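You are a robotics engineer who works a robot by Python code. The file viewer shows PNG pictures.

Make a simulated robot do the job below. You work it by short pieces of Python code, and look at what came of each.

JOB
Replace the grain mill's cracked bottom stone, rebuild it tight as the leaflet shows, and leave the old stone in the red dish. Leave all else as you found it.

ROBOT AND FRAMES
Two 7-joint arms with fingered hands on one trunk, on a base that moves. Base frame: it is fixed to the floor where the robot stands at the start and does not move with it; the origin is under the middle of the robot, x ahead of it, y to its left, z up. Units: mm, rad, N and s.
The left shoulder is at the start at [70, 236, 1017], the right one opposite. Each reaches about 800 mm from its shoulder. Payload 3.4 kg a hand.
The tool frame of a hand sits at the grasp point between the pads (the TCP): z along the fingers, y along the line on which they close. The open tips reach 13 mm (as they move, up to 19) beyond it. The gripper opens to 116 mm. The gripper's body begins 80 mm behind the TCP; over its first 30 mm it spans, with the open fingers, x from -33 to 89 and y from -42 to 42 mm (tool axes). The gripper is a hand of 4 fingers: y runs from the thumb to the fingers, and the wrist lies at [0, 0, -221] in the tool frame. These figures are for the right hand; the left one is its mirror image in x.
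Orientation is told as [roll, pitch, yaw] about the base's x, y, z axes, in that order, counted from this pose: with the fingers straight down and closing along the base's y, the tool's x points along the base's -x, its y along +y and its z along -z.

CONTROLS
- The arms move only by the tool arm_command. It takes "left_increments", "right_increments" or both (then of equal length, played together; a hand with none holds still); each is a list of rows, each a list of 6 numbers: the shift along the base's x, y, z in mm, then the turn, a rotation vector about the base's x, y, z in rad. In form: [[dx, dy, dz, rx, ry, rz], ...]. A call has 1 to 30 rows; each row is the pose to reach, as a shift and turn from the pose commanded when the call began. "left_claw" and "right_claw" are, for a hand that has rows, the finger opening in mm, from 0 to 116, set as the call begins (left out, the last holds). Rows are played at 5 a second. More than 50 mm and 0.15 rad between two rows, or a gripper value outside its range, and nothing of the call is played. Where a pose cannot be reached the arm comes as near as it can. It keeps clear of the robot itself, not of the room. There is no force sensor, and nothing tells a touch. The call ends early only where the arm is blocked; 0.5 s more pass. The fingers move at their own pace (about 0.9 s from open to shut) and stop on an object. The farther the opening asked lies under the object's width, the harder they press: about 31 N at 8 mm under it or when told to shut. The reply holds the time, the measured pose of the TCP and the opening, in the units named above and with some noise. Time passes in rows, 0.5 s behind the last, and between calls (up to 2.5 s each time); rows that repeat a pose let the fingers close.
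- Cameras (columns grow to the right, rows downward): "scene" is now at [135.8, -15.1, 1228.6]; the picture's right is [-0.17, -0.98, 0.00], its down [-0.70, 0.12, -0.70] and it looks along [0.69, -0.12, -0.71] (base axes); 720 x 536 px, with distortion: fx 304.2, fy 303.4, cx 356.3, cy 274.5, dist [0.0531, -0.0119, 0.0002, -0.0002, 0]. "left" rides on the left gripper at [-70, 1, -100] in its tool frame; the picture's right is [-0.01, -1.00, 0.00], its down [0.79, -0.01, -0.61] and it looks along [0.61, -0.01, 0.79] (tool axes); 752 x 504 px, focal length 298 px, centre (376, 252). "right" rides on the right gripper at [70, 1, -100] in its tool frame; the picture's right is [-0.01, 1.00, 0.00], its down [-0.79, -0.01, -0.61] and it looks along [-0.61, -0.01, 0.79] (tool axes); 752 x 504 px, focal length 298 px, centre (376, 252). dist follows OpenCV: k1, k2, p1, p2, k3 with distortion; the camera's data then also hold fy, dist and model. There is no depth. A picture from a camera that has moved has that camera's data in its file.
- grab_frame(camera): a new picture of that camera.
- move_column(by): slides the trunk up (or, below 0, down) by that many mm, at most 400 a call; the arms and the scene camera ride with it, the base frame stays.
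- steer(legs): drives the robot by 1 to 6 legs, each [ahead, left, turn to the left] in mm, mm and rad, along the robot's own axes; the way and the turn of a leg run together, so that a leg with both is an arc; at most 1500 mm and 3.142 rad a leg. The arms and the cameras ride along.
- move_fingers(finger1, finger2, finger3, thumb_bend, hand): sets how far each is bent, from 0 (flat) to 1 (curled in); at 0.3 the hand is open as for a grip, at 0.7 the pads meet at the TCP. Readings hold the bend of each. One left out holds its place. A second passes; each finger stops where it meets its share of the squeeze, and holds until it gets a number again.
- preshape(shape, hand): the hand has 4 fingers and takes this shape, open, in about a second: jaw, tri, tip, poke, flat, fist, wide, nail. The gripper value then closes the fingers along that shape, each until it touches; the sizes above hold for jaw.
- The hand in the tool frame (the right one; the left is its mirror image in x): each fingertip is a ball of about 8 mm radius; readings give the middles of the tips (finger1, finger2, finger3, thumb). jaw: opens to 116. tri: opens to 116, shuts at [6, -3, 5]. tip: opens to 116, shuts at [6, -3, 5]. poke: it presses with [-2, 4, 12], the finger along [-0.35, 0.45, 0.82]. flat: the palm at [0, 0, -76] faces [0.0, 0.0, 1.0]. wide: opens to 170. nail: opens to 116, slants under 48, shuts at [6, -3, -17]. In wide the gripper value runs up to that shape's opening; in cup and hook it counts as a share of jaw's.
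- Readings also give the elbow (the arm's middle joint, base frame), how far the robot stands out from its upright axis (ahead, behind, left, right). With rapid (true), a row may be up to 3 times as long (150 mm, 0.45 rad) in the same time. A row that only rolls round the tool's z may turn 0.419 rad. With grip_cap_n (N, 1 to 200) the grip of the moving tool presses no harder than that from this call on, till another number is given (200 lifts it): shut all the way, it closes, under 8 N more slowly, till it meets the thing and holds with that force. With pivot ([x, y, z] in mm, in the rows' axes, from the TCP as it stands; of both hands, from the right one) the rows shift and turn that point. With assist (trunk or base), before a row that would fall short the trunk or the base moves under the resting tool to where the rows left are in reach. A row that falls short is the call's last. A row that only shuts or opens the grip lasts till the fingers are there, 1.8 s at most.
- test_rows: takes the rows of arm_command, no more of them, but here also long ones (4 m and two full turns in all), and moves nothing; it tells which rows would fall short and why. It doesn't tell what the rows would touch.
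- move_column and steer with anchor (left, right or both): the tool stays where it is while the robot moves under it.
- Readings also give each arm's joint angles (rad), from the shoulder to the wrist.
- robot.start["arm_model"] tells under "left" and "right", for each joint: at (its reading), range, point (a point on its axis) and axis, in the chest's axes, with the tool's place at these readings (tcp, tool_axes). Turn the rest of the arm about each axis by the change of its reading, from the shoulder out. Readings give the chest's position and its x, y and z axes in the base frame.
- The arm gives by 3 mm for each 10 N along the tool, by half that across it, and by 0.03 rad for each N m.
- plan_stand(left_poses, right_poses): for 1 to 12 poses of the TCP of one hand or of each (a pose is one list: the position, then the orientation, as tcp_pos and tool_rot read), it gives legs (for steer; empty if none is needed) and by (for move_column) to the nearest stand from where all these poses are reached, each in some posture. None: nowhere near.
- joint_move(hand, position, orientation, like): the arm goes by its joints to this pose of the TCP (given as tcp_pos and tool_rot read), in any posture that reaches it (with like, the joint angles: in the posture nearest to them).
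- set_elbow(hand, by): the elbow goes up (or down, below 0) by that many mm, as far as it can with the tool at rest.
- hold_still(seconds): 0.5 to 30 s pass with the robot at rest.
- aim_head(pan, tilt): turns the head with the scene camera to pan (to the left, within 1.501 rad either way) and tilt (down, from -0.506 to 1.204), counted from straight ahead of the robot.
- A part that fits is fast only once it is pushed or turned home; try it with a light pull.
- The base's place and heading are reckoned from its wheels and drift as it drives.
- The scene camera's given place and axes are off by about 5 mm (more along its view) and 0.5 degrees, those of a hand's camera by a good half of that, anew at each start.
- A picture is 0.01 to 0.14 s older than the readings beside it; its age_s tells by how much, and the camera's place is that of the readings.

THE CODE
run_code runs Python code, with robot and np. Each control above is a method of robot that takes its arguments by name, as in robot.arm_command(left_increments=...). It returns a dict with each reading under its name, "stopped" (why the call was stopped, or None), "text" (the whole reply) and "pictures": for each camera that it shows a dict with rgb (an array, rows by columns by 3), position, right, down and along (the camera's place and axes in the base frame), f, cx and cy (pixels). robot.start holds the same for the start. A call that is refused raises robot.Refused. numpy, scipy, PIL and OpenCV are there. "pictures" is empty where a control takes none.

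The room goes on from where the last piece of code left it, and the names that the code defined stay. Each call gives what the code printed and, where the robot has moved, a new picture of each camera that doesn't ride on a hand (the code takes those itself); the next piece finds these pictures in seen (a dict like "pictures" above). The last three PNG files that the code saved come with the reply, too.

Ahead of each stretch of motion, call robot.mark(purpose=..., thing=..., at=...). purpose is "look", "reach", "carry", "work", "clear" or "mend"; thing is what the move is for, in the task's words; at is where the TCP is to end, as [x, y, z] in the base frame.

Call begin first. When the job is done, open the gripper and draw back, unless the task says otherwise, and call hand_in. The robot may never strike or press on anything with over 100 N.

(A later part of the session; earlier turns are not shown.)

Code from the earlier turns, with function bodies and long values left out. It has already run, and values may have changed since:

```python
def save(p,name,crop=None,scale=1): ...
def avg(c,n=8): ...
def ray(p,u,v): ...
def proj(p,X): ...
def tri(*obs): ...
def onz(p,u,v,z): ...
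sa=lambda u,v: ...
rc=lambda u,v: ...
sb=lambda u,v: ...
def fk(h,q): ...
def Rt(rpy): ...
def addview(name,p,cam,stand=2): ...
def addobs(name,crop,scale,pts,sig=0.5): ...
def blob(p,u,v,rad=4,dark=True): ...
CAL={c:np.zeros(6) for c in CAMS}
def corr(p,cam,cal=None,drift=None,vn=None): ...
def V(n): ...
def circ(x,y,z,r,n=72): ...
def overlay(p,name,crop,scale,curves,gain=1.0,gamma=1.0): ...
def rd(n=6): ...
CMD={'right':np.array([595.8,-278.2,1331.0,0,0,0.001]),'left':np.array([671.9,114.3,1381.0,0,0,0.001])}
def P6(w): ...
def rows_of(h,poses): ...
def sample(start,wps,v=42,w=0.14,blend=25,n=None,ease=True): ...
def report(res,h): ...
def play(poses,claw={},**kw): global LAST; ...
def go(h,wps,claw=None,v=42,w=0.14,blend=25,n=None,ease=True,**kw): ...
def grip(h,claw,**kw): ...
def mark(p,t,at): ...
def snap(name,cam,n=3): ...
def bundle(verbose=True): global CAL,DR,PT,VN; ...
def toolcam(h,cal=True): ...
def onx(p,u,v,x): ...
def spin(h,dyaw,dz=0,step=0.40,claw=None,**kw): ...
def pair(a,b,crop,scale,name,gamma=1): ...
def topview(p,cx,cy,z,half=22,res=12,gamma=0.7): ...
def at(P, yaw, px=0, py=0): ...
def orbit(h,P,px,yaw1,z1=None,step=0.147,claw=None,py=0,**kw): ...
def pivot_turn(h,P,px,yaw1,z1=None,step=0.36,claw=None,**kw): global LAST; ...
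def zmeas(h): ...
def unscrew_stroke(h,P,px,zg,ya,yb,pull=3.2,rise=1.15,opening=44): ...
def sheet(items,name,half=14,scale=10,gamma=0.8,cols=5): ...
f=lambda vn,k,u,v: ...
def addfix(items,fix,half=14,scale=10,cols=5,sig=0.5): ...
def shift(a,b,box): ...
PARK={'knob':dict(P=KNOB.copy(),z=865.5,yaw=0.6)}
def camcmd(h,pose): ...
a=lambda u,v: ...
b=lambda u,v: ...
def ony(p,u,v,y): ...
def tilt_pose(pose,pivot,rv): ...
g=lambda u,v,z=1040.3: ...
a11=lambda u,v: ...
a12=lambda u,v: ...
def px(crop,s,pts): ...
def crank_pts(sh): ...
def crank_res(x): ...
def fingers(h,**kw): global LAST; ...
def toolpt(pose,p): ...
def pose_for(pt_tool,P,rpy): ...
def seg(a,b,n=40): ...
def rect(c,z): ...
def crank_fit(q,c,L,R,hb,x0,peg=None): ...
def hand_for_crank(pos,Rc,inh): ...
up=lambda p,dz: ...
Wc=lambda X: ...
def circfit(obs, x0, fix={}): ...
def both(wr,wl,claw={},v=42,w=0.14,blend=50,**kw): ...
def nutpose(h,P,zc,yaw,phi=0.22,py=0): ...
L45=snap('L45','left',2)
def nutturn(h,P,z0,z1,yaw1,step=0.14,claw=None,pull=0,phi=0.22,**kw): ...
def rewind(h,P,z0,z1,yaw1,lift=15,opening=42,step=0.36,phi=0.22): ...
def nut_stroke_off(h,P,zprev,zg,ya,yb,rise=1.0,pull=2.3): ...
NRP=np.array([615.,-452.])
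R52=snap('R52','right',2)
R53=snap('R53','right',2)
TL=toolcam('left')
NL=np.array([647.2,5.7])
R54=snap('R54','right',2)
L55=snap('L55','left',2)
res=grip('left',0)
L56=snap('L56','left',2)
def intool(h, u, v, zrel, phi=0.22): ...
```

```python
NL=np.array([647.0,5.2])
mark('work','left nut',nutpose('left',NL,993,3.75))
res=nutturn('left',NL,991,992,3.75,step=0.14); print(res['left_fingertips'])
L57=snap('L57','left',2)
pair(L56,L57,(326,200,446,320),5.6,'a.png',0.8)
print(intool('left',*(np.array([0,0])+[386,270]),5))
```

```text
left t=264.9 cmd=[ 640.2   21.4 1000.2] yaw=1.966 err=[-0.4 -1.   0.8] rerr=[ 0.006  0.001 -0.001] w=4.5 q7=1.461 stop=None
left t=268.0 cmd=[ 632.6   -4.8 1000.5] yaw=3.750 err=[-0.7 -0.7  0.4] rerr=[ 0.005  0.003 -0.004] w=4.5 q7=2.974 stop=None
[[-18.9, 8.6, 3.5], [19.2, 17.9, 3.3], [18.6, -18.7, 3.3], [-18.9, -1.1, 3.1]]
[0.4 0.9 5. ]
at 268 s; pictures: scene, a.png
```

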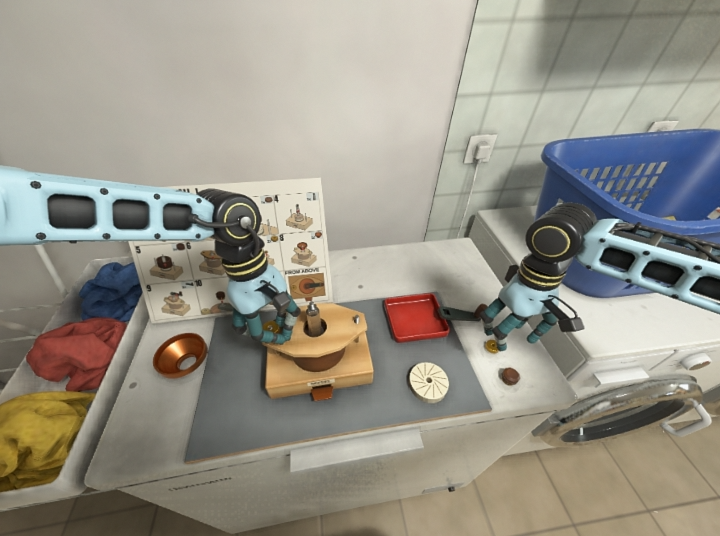

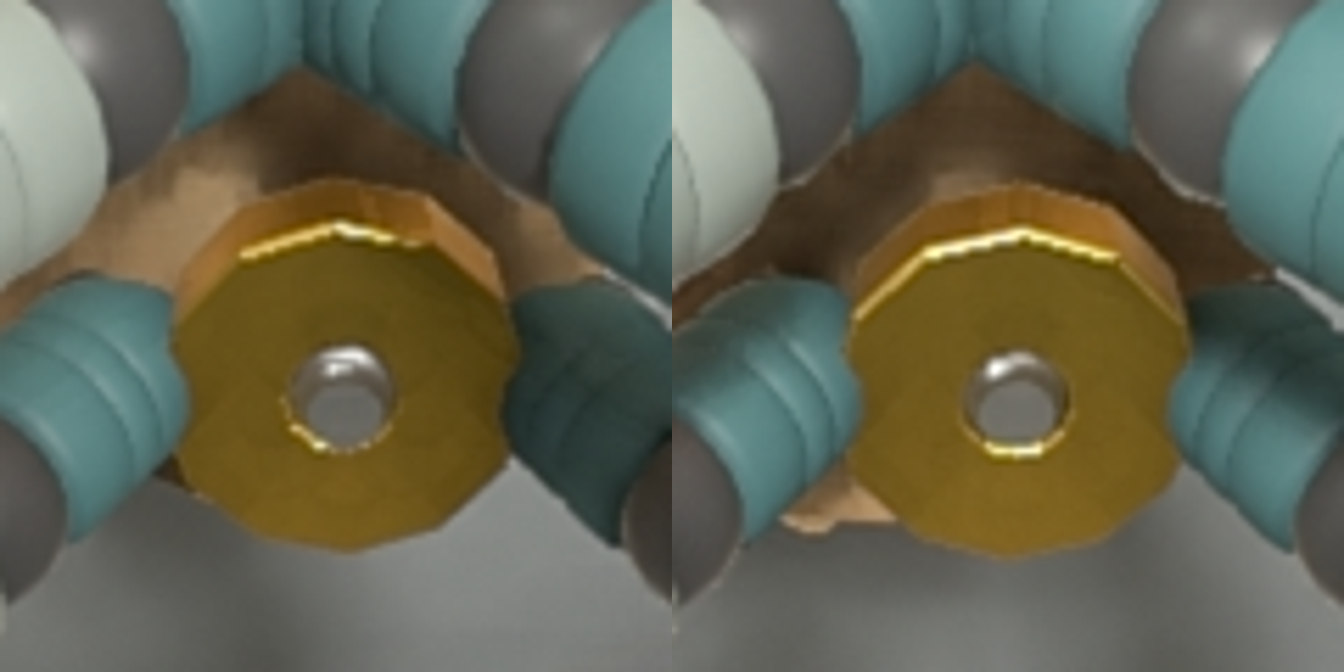

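```python
for k,(zp,zg) in enumerate([(992,991),(992,991.5)]):
    mark('work','left nut',nutpose('left',NL,zg+1,3.7))
    rewind('left',NL,zp,zg,-2.25)
    res=grip('left',0); print(res['left_fingertips'][1:3])
    res=nutturn('left',NL,zg,zg+1,3.7,step=0.146); print(res['left_fingertips'][1:3])
L58=snap('L58','left',2)
pair(L57,L58,(326,200,446,320),5.6,'a.png',0.8)
```

```text
left t=269.3 cmd=[ 632.6   -4.8 1000.5] yaw=3.750 err=[-0.1 -0.2  0.8] rerr=[ 0.004  0.005 -0.006] w=41.9 q7=2.972 stop=None
left t=273.4 cmd=[636.   -8.5 999.5] yaw=-2.250 err=[-1.6 -0.5  1.1] rerr=[ 0.     0.004 -0.001] w=41.8 q7=-2.829 stop=None
left t=278.6 cmd=[636.   -8.5 999.5] yaw=-2.250 err=[-1.5 -0.5  0.8] rerr=[0.    0.004 0.   ] w=8.5 q7=-2.826 stop=None
[[19.5, 17.7, 3.9], [19.1, -19.2, 3.9]]
left t=285.2 cmd=[ 638.1   20.3 1000.3] yaw=2.104 err=[-0.8  0.1  0.6] rerr=[-0.     0.002  0.002] w=8.5 q7=1.583 stop=None
left t=288.0 cmd=[ 632.1   -4.1 1000.5] yaw=3.700 err=[ 0.6 -0.5  0.5] rerr=[0.003 0.008 0.001] w=8.5 q7=2.957 stop=None
[[19.5, 17.7, 3.9], [19.4, -19.5, 3.0]]
left t=289.3 cmd=[ 632.1   -4.1 1000.5] yaw=3.700 err=[ 1.  -0.3  0.5] rerr=[ 0.007  0.008 -0.   ] w=43.6 q7=2.955 stop=None
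left t=293.4 cmd=[ 636.    -8.5 1000. ] yaw=-2.250 err=[-0.2 -1.5  0.5] rerr=[-0.004  0.005 -0.002] w=43.2 q7=-2.833 stop=None
left t=298.6 cmd=[ 636.    -8.5 1000. ] yaw=-2.250 err=[-1.  -0.8 -0.6] rerr=[-0.005  0.005  0.004] w=6.6 q7=-2.827 stop=None
[[18.0, 19.8, 3.9], [18.5, -18.4, 3.8]]
left t=305.2 cmd=[ 638.1   20.3 1000.8] yaw=2.104 err=[-1.1 -0.2  0.2] rerr=[0.005 0.001 0.004] w=6.8 q7=1.6 stop=None
left t=308.1 cmd=[ 632.1   -4.1 1001. ] yaw=3.700 err=[-0.3 -0.2 -0.8] rerr=[0.005 0.002 0.003] w=6.2 q7=2.991 stop=None
[[18.9, 18.2, 4.0], [18.5, -18.4, 3.8]]
at 309 s; pictures: scene, a.png
```

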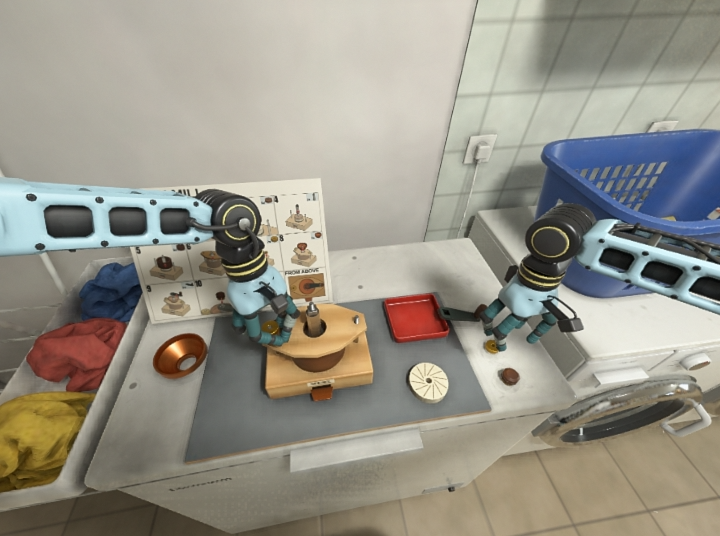

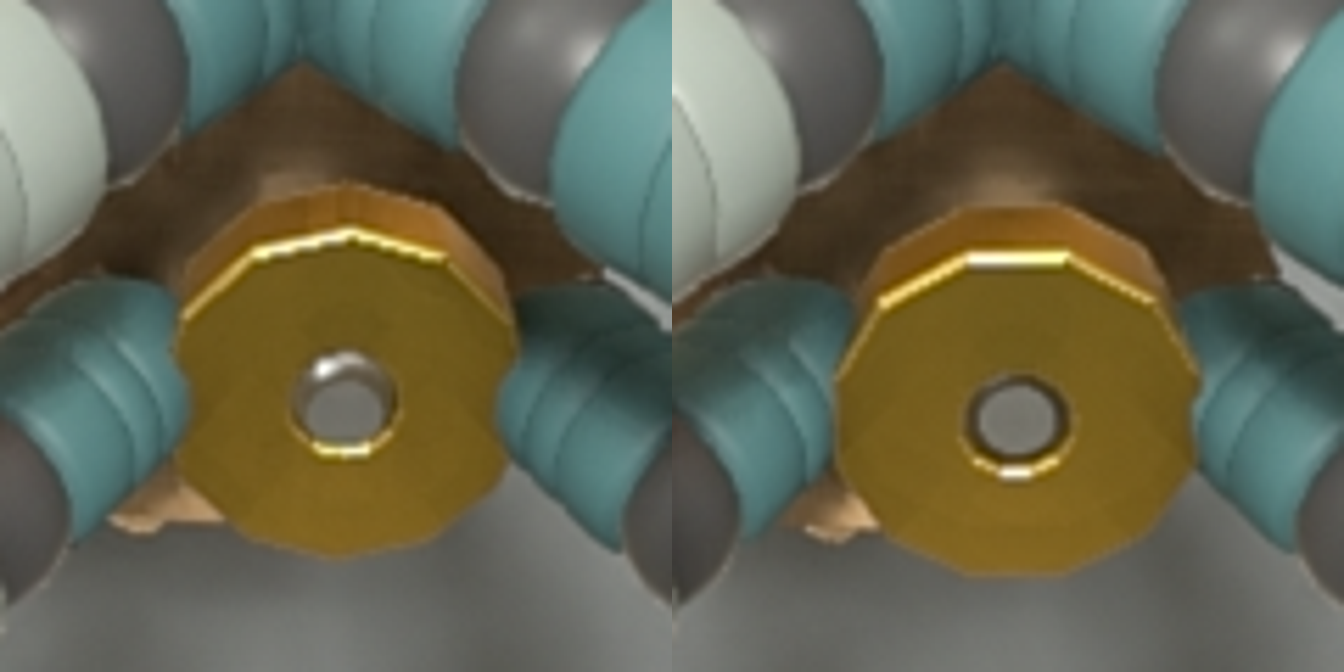

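```python
mark('work','left nut',nutpose('left',NL,997,2.3))
rewind('left',NL,992.2,993.6,-0.5)
res=grip('left',0); print(res['left_fingertips'])
p0=avg('left',2)
res=nutturn('left',NL,993.6,994,2.3,step=0.145,pull=2.6); print(res['left_fingertips'])
L59=snap('L59','left',2)
pair(p0,L59,(326,200,446,320),5.6,'a.png',0.8)
```

```text
left t=310.2 cmd=[ 632.1   -4.1 1000.7] yaw=3.700 err=[ 0.1  0.  -1. ] rerr=[ 0.004 -0.003  0.005] w=42.4 q7=2.99 stop=None
left t=313.4 cmd=[ 662.4   -3.2 1002.1] yaw=-0.500 err=[-0.2  0.6 -0.3] rerr=[-0.003  0.003  0.002] w=42.3 q7=-0.829 stop=None
left t=318.5 cmd=[ 662.4   -3.2 1002.1] yaw=-0.500 err=[-0.6 -0.9 -1.4] rerr=[-0.001  0.002  0.001] w=8.6 q7=-0.829 stop=None
[[-18.8, 5.0, 3.4], [18.7, 18.7, 4.0], [18.9, -20.5, 4.4], [-18.3, -4.0, 1.9]]
left t=323.7 cmd=[ 635.3   18.3 1005.1] yaw=2.300 err=[-2.   0.6  1.1] rerr=[0.003 0.004 0.004] w=8.5 q7=1.765 stop=None
[[-18.8, 5.0, 3.4], [18.7, 18.7, 4.0], [19.4, -18.6, 3.6], [-18.3, -4.0, 1.9]]
at 324 s; pictures: scene, a.png
```

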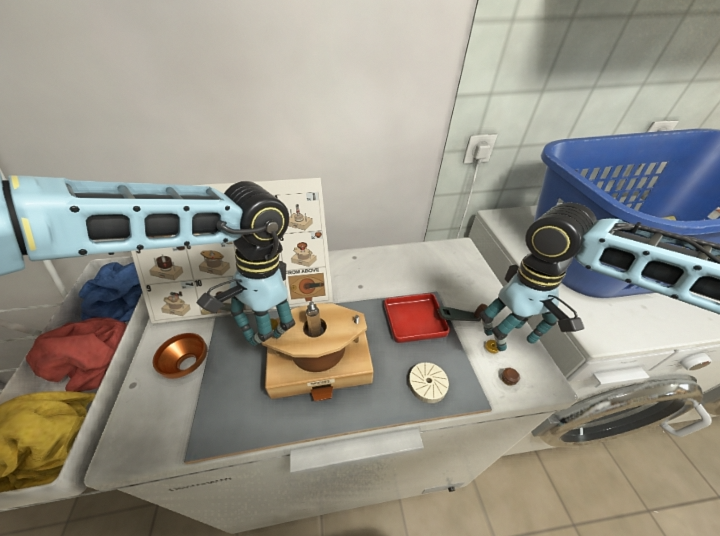

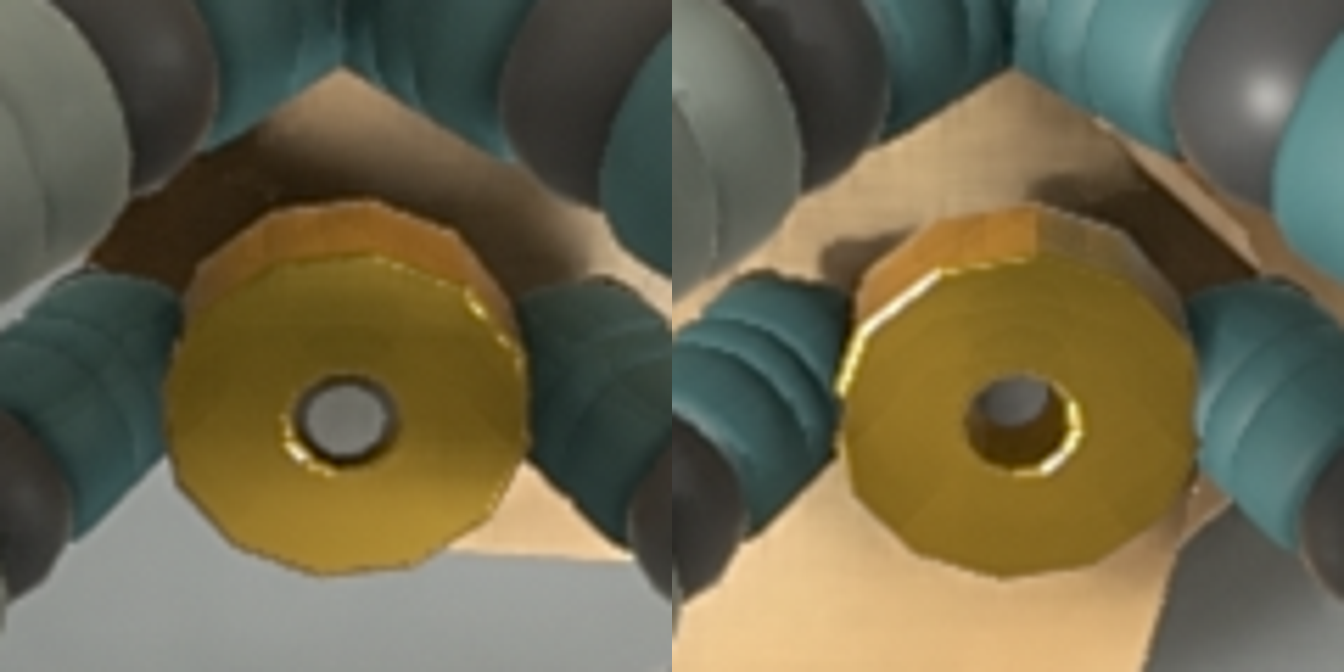

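```python
NLP=np.array([562.,250.])
mark('carry','left nut',nutpose('left',NLP,858,1.9))
play({'left':[nutpose('left',NL,z,2.3) for z in (1001,1008,1018)]})
L60=snap('L60','left',2)
ps=sample(CMD['left'],[nutpose('left',NL,1033,2.28),nutpose('left',(590,170),1000,2.05),nutpose('left',NLP,920,1.9),nutpose('left',NLP,864,1.9)],blend=40)+[nutpose('left',NLP,z,1.9) for z in (860,857.5)]
res=play({'left':ps}); print(res['left_fingertips'])
L61=snap('L61','left',2); S61=snap('S61','scene',6)
pair(L60,L61,(286,150,486,370),3.4,'a.png',0.8); save(S61,'b.png',(245,270,405,410),7)
```

```text
left t=325.7 cmd=[ 635.3   18.3 1026.5] yaw=2.300 err=[-1.4 -0.1 -1.3] rerr=[0.001 0.002 0.001] w=8.5 q7=1.756 stop=None
left t=329.6 cmd=[556.3 266.6 866. ] yaw=1.900 err=[-1.   0.4  2.9] rerr=[0.001 0.002 0.002] w=8.6 q7=1.216 stop=None
[[-18.8, 5.0, 3.4], [18.7, 18.7, 4.0], [19.4, -18.6, 3.6], [-18.3, -4.0, 1.9]]
at 332 s; pictures: scene, a.png, b.png
```

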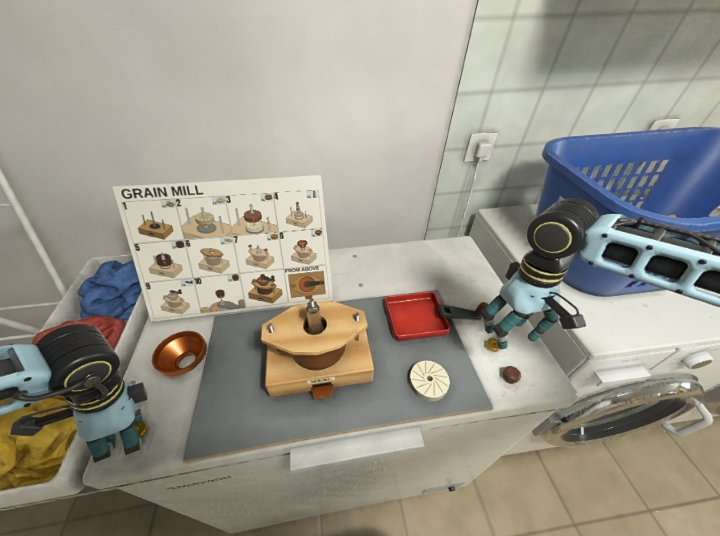

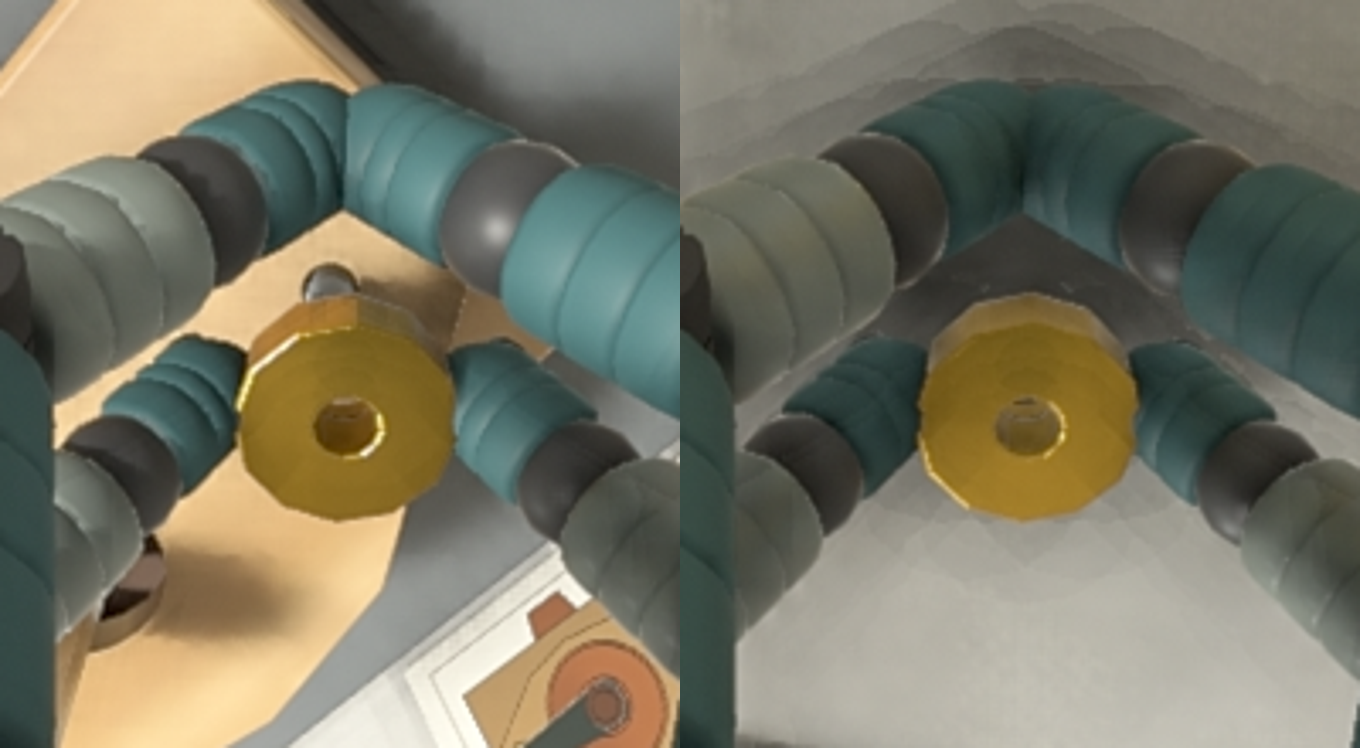

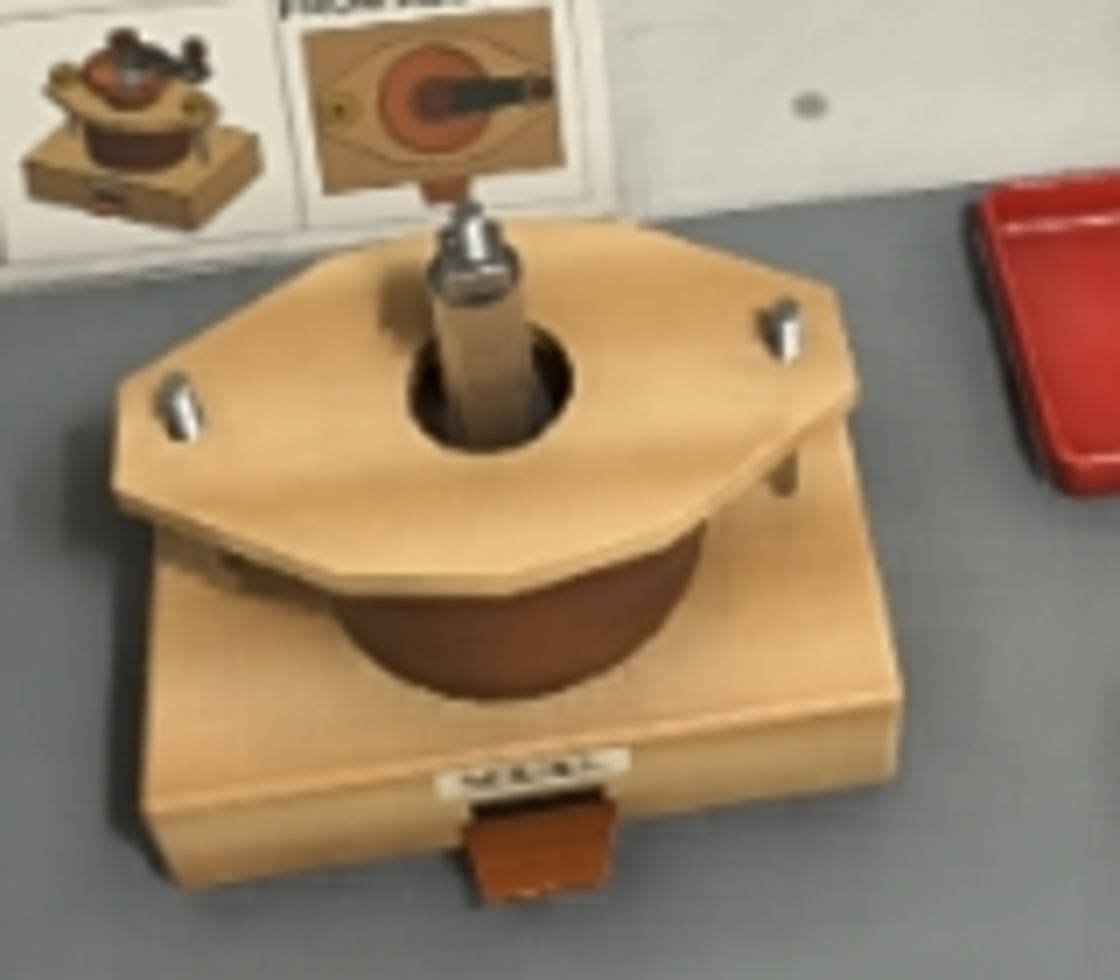

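```python
PARK['nutL']=dict(P=NLP.copy(),z=859.5,yaw=1.9)
mark('clear','left nut',nutpose('left',NLP,900,1.9))
play({'left':[nutpose('left',NLP,859.5,1.9)]*3},{'left':46})
L62=snap('L62','left',2)
CMD['left'][0]-=0.6
CV=np.array([646.1,-72.2]); CY=np.pi/2-0.0154
mark('reach','cover',(*CV,982))
go('left',[nutpose('left',NLP,885,1.9)],v=14,ease=False)
res=go('left',[nutpose('left',(570,220),1000,1.8,0.15),(620,40,1095,CY+0.05),(*CV,1075,CY)],claw=116,blend=50)
L63=snap('L63','left',3)
pair(L61,L62,(286,150,486,370),3.4,'a.png',0.8); save(L63,'b.png',(136,0,636,400),2.6)
```

```text
left t=334.1 cmd=[556.3 266.6 868. ] yaw=1.900 err=[-0.3  0.6  0.7] rerr=[0.003 0.002 0.001] w=45.8 q7=1.222 stop=None
left t=334.9 cmd=[556.3 266.6 893.5] yaw=1.900 err=[ 0.5 -1.5  1.1] rerr=[0.001 0.    0.002] w=45.8 q7=1.204 stop=None
left t=338.5 cmd=[ 646.1  -72.2 1075. ] yaw=1.555 err=[ 0.6 -0.1 -0.5] rerr=[-0.001  0.001  0.003] w=115.8 q7=1.162 stop=None
at 339 s; pictures: scene, a.png, b.png
```

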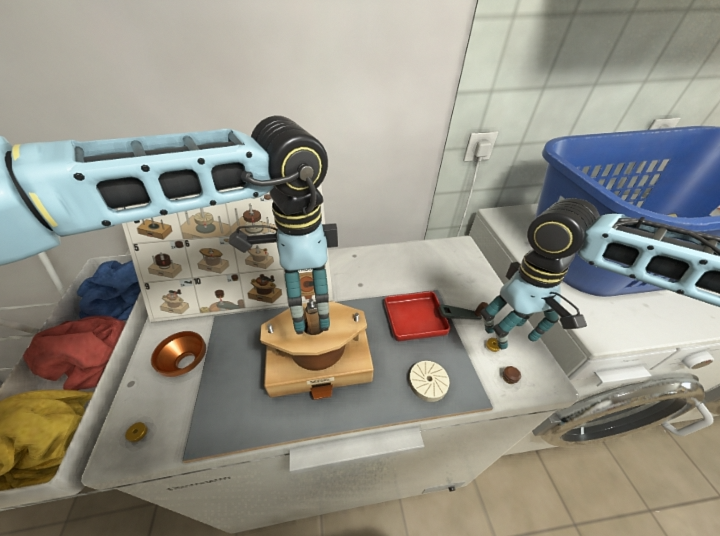

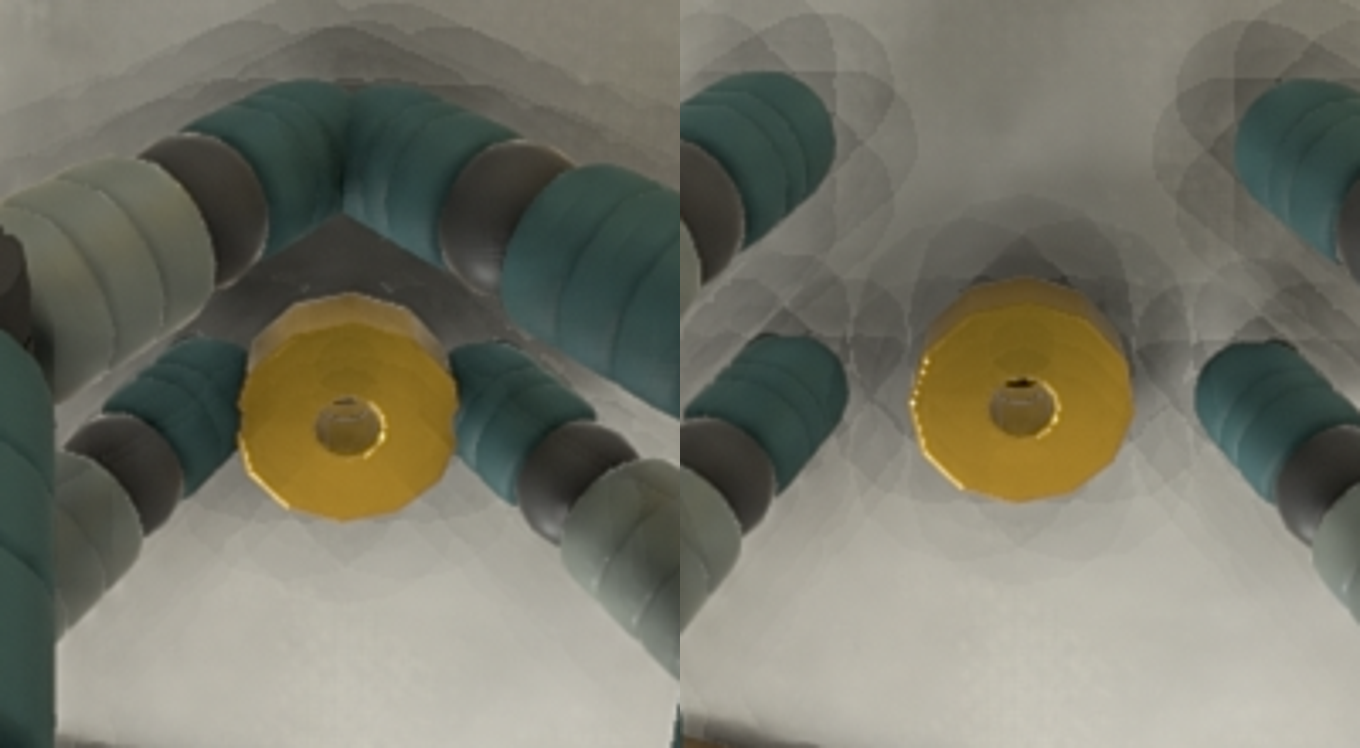

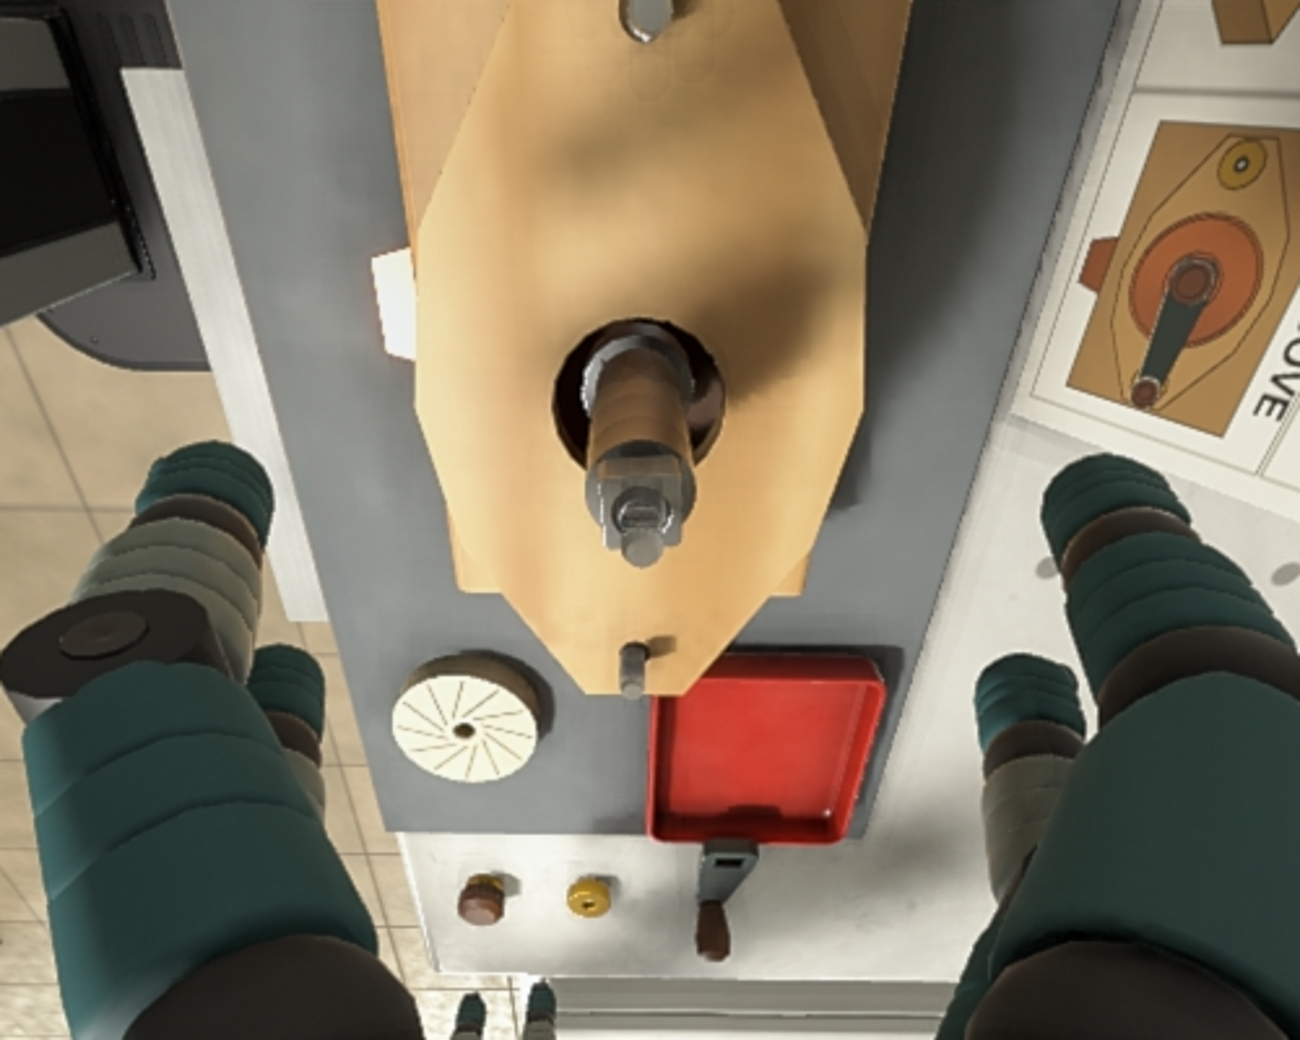

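```python
addobs('L63',(136,0),2.6,dict(cv6=(416,408),cv0=(863,410),cv5=(587,693),cv4=(683,694),spin=(642,547),studR=(632,685),hole=(464,731),matFR=(386,832)),0.6)
addobs('L63',(136,0),2.6,dict(FR=(460,590),BR=(803,594)),0.9)
addobs('L40',(176,40),1.7,dict(cv0=(372,54),cv1=(214,77),cv2=(529,90),spin=(375,444)),0.7)
addobs('R45',(280,150),3.4,dict(cv4=(435,248),studR=(340,432)),0.6)
bundle(False); print({k:PT[k].round(1) for k in PT if k[:2] in('cv','sp','st')},VN['L63'],CAL['left'])
q=V('L63'); g=lambda u,v,z:onz(q,136+u/2.6-.5,v/2.6-.5,z)
print('now',g(416,408,982),g(863,410,982),g(587,693,982),g(683,694,982),g(418,228,982),g(868,235,982))
print('hole',circfit([(q,px((136,0),2.6,[(553,400),(725,400),(640,318),(575,345),(705,345),(575,458),(708,450)]))],[646,-72,982,20],{'z':982}))
print('square',g(603,548,1040),g(681,546,1040),g(600,480,1040),g(682,478,1040))
print('thick',onx(V('L40'),176+372/1.7-.5,40+46/1.7-.5,PT['cv0'][0]))
save(L63,'a.png',(345,110,420,225),10)
```

```text
{'studL': array([647.2,   5.4, 999.2]), 'studR': array([ 644.7, -149.9,  999.4]), 'spin': array([ 645.8,  -72. , 1052.8]), 'cv0': array([702.8, -72.6, 980. ]), 'cv1': array([696. , -32. , 971.1]), 'cv2': array([ 695.1, -112.2,  977.4]), 'cv3': array([662.8,  22.9, 980.8]), 'cv4': array([ 660.3, -166. ,  982.6]), 'cv5': array([ 629. , -167.4,  979.8]), 'cv6': array([588.4, -71.9, 980.6]), 'cv9': array([631.1,  23.5, 982.4])} [ 0.2474  0.0435 -0.0432  0.0008 -0.0001  0.0018] [-4.8192  0.8369 -2.4232 -0.0006 -0.0014 -0.0015]
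now [589.1 -71.5 982. ] [702.6 -72.3 982. ] [ 629.3 -166.1  982. ] [ 660.8 -166.5  982. ] [596.3 -31.  982. ] [696.6 -32.8 982. ]
hole (array([645.73, -71.37, 982.  ,  21.66]), np.float64(0.52))
square [ 637.9  -79.3 1040. ] [ 653.6  -78.9 1040. ] [ 637.7  -64.7 1040. ] [ 653.2  -64.3 1040. ]
thick [702.8 -73.  965. ]
at 339 s; pictures: a.png
```

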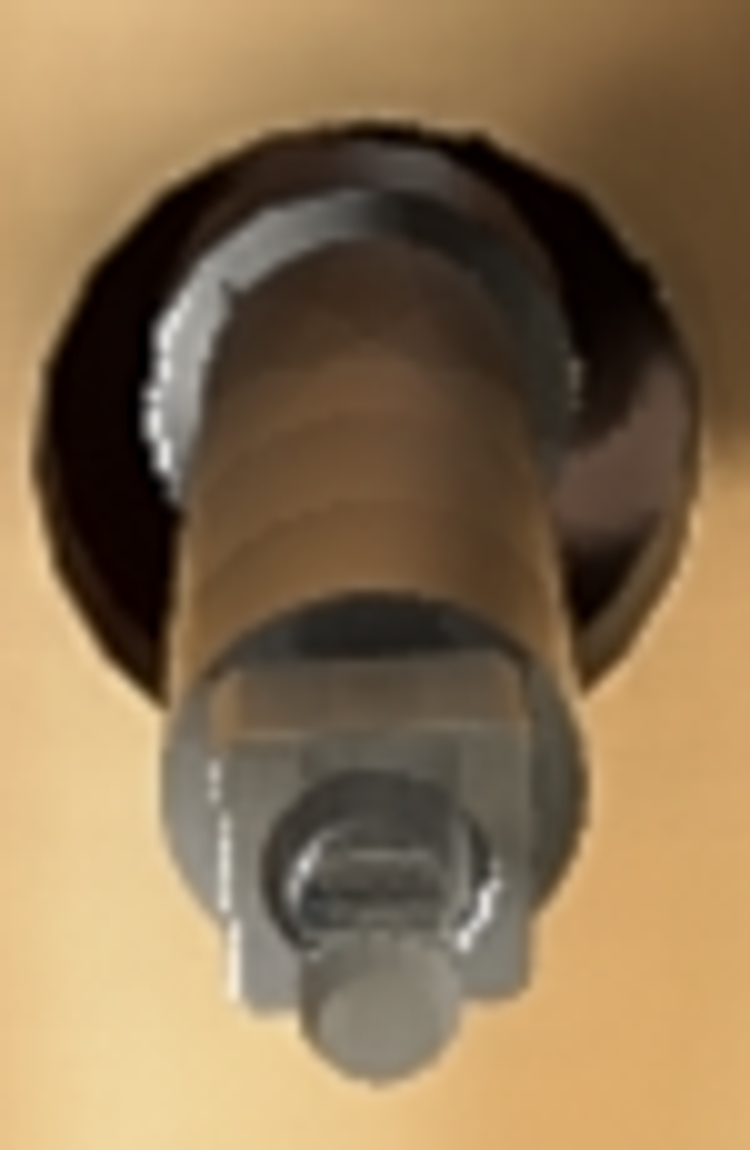

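```python
CV=np.array([645.7,-71.9]); CY=np.pi/2-0.012
mark('reach','cover',(*CV,980.5))
res=play({'left':sample(CMD['left'],[(*CV,1040,CY),(*CV,980.5,CY)],v=24)})
L64=snap('L64','left',2)
res=play({'left':[CMD['left'].copy()]*3},{'left':96}); print(res['left_fingertips'])
L65=snap('L65','left',1); L65=snap('L65','left',2)
pair(L64,L65,(156,0,616,420),1.5,'a.png',0.8)
```

```text
left t=340.1 cmd=[645.7 -71.9 980.5] yaw=1.559 err=[ 0.6 -0.4  0.7] rerr=[ 0.002 -0.001 -0.003] w=115.8 q7=1.189 stop=None
left t=341.8 cmd=[645.7 -71.9 980.5] yaw=1.559 err=[ 0.6 -0.4  1. ] rerr=[ 0.     0.004 -0.002] w=103.5 q7=1.189 stop=None
[[-19.5, 59.8, 5.3], [18.8, 60.1, 5.4], [19.2, -58.1, 6.5], [-19.2, -57.5, 4.3]]
at 342 s; pictures: scene, a.png
```

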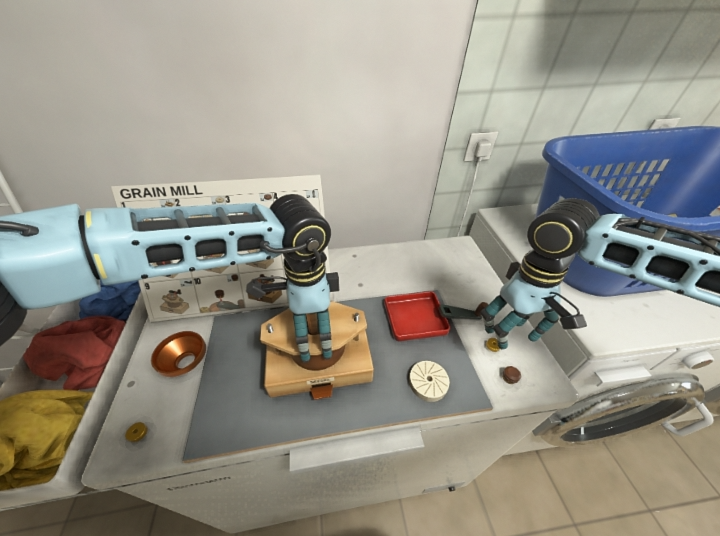

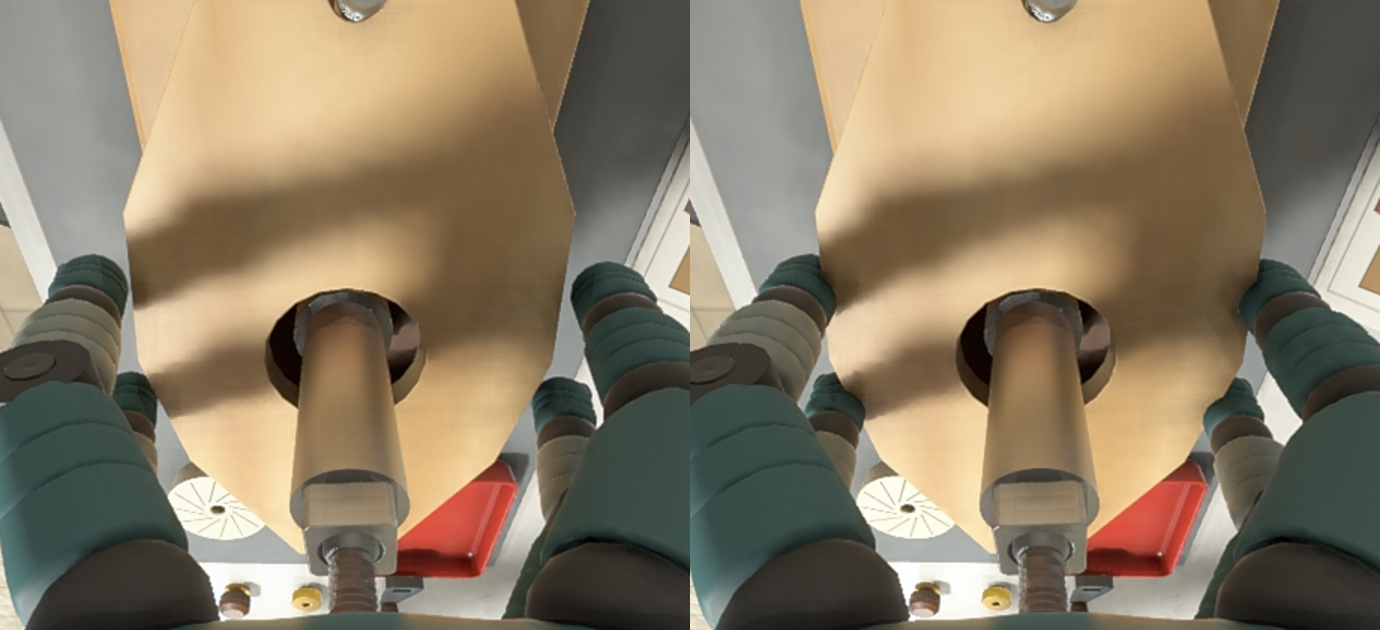

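```python
mark('carry','cover',(*CV,1078))
res=play({'left':[P6((*CV,z,CY)) for z in (983,988,995,1003)]}); print(res['left_fingertips'])
L66=snap('L66','left',2)
print(shift(L65,L66,(230,120,330,260)))
pair(L65,L66,(156,0,616,420),1.5,'a.png',0.8)
```

```text
left t=343.2 cmd=[ 645.7  -71.9 1003. ] yaw=1.559 err=[0.8 0.4 0.3] rerr=[-0.002  0.001 -0.004] w=103.5 q7=1.185 stop=None
[[-19.5, 59.8, 5.3], [18.8, 60.1, 5.4], [19.2, -58.1, 6.5], [-19.2, -57.5, 4.3]]
(array([-0.09, -0.15], dtype=float32), 0.997)
at 343 s; pictures: scene, a.png
```

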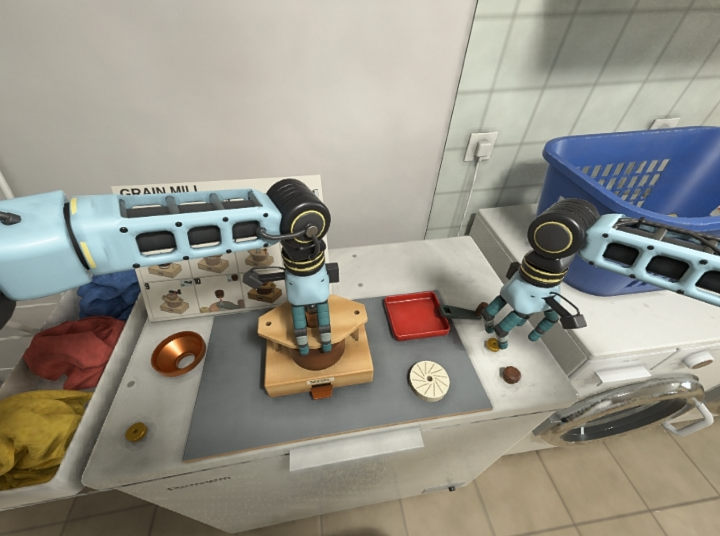

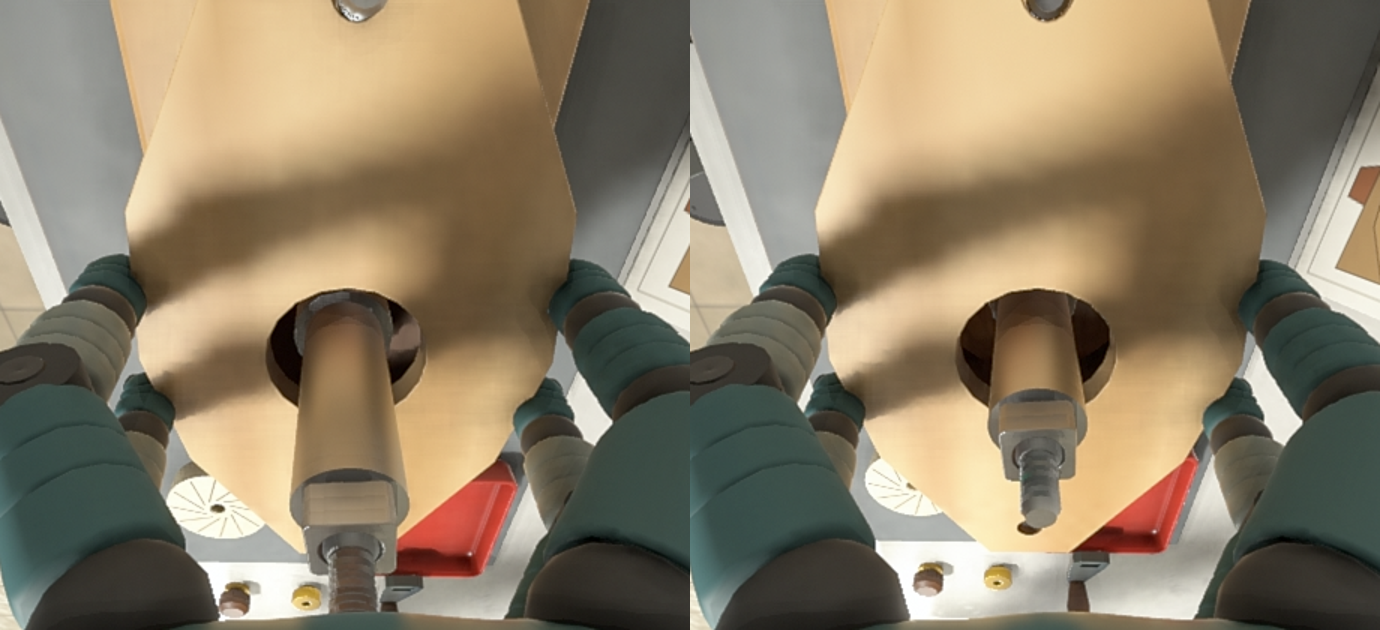

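```python
hp=circfit([(corr(L45,'left'),px((226-320,80),2.1,[(767,300),(1262,290),(1015,503),(850,450),(1180,450),(1020,92),(870,140),(1170,135)]))],[690,200,897,46.6],{'r':46.6}); print(hp)
HP2=hp[0][:2]
res=play({'left':sample(CMD['left'],[(*CV,1080,CY)],v=22)})
L67=snap('L67','left',2); S67=snap('S67','scene',4)
mark('carry','cover',(*HP2,906))
res=go('left',[(*CV,1085,CY),(680,150,1075,CY),(*HP2,1000,CY),(*HP2,916,CY)],blend=50,v=38)
L68=snap('L68','left',2); S68=snap('S68','scene',8)
pair(L67,L68,(156,0,616,420),1.5,'a.png',0.8); save(S68,'b.png',(245,270,405,410),7)
```

```text
(array([688.32, 198.32, 897.66,  46.6 ]), np.float64(1.62))
left t=344.8 cmd=[ 645.7  -71.9 1080. ] yaw=1.559 err=[1.4 0.  0.6] rerr=[ 0.001 -0.    -0.002] w=103.5 q7=1.166 stop=None
left t=348.8 cmd=[688.3 198.3 916. ] yaw=1.559 err=[ 1.8 -0.4  0.5] rerr=[ 0.001 -0.    -0.002] w=103.3 q7=0.634 stop=None
at 349 s; pictures: scene, a.png, b.png
```

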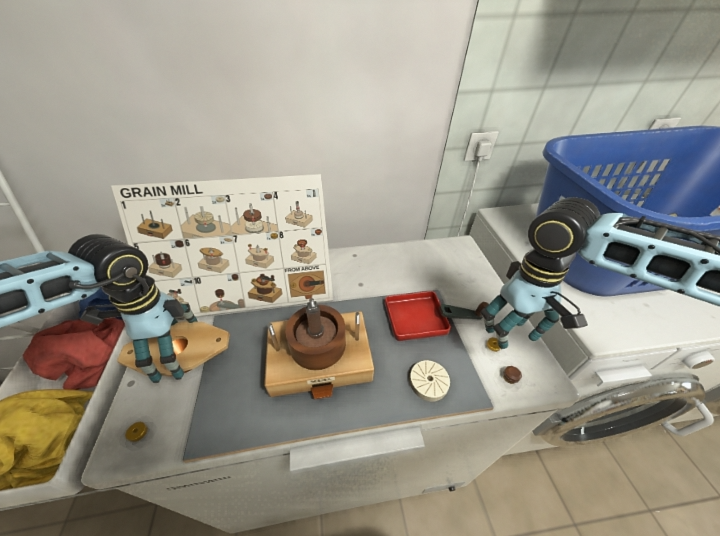

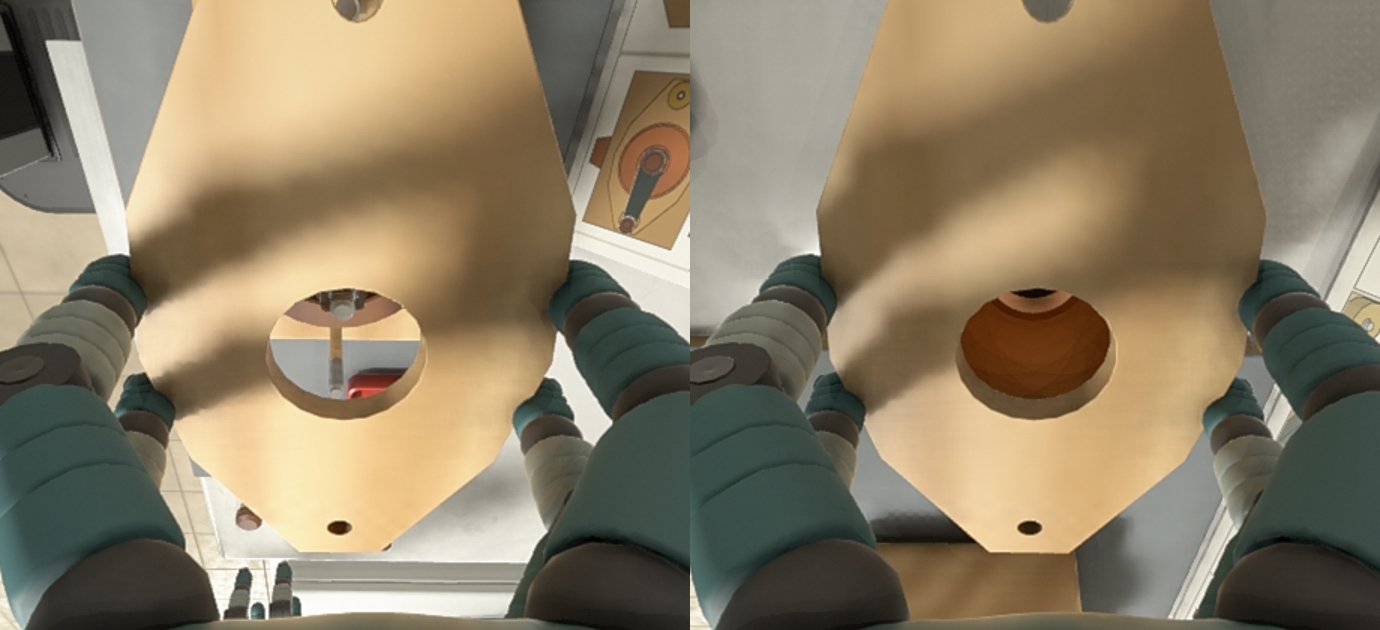

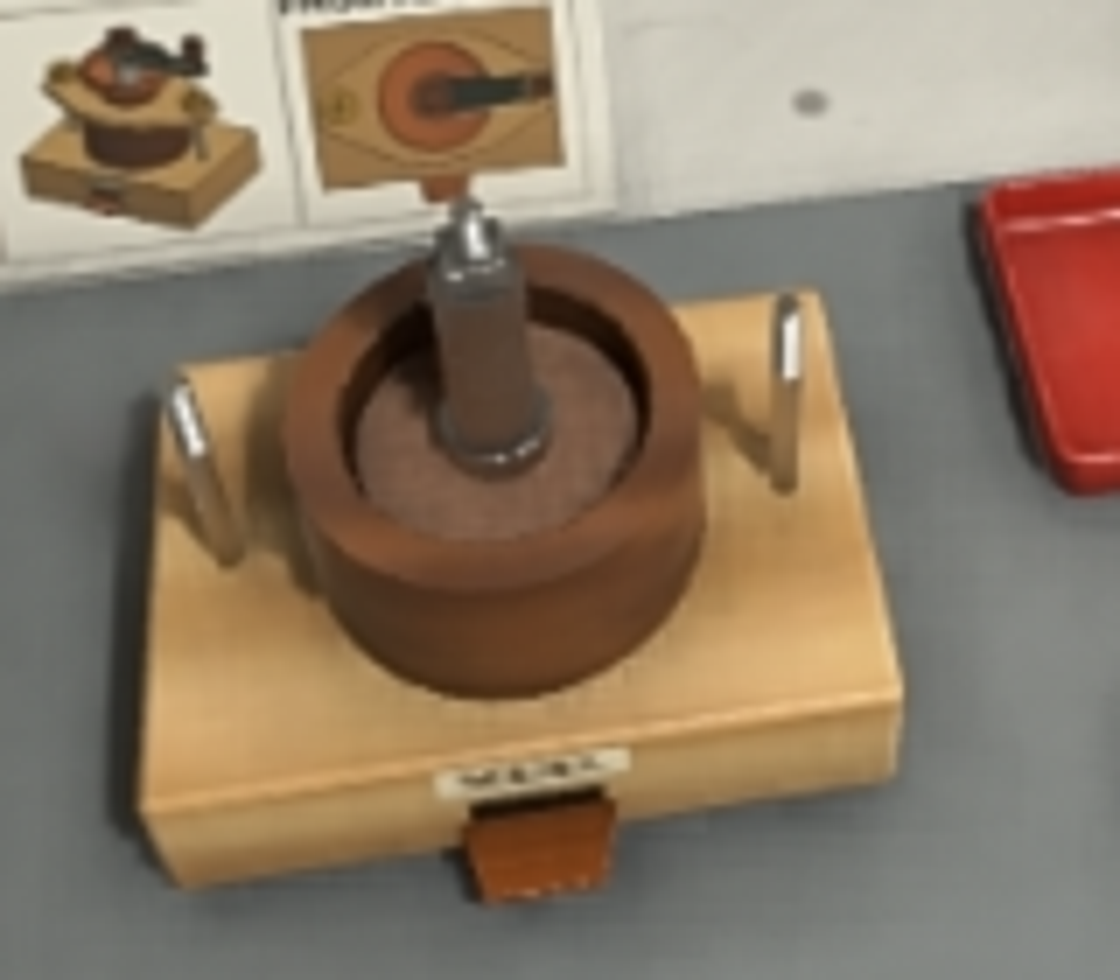

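```python
HP2c=HP2-[1.2,0]
res=play({'left':[P6((*HP2c,z,CY)) for z in (912,909,907,905.5)]}); print(res['left_fingertips'])
L69=snap('L69','left',2); print(shift(L68,L69,(230,120,330,260)),shift(L68,L69,(350,330,410,372)))
for z in (970,972,974): print(z,circfit([(corr(S68,'scene'),px((245,270),7,[(285,420),(700,410),(495,590),(500,243),(340,545),(650,530),(340,300),(650,290)]))],[646,-72,972,52],{'z':z}),circfit([(corr(S68,'scene'),px((245,270),7,[(337,420),(651,410),(495,541),(380,510),(610,505),(380,330),(610,320)]))],[646,-72,972,39],{'z':z}))
print('foot',circfit([(corr(S68,'scene'),px((245,270),7,[(500,697),(400,672),(600,668),(345,625),(665,612)]))],[646,-72,912,52],{'z':912.5,'r':52}))
print('runner',circfit([(corr(S68,'scene'),px((245,270),7,[(356,450),(637,430),(560,328),(400,360),(610,365)]))],[646,-72,955,35],{'x':646,'y':-72}))
```

```text
left t=350.2 cmd=[687.1 198.3 905.5] yaw=1.559 err=[-0.9 -1.4  2.4] rerr=[-0.001  0.001 -0.003] w=103.3 q7=0.632 stop=None
[[-19.5, 59.8, 5.3], [18.8, 60.1, 5.4], [19.2, -58.1, 6.5], [-19.2, -57.5, 4.3]]
(array([-0.4 ,  0.21], dtype=float32), 0.982) (array([0.06, 0.42], dtype=float32), 0.981)
970 (array([648.04, -72.74, 970.  ,  55.45]), np.float64(0.98)) (array([646.96, -73.04, 970.  ,  41.48]), np.float64(1.12))
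972 (array([646.63, -72.8 , 972.  ,  55.21]), np.float64(0.98)) (array([645.56, -73.1 , 972.  ,  41.31]), np.float64(1.12))
974 (array([645.22, -72.87, 974.  ,  54.98]), np.float64(0.98)) (array([644.15, -73.16, 974.  ,  41.13]), np.float64(1.12))
foot (array([646.59, -72.24, 912.5 ,  52.  ]), np.float64(0.23))
runner (array([646.  , -72.  , 959.61,  37.33]), np.float64(0.26))
at 350 s; pictures: scene
```

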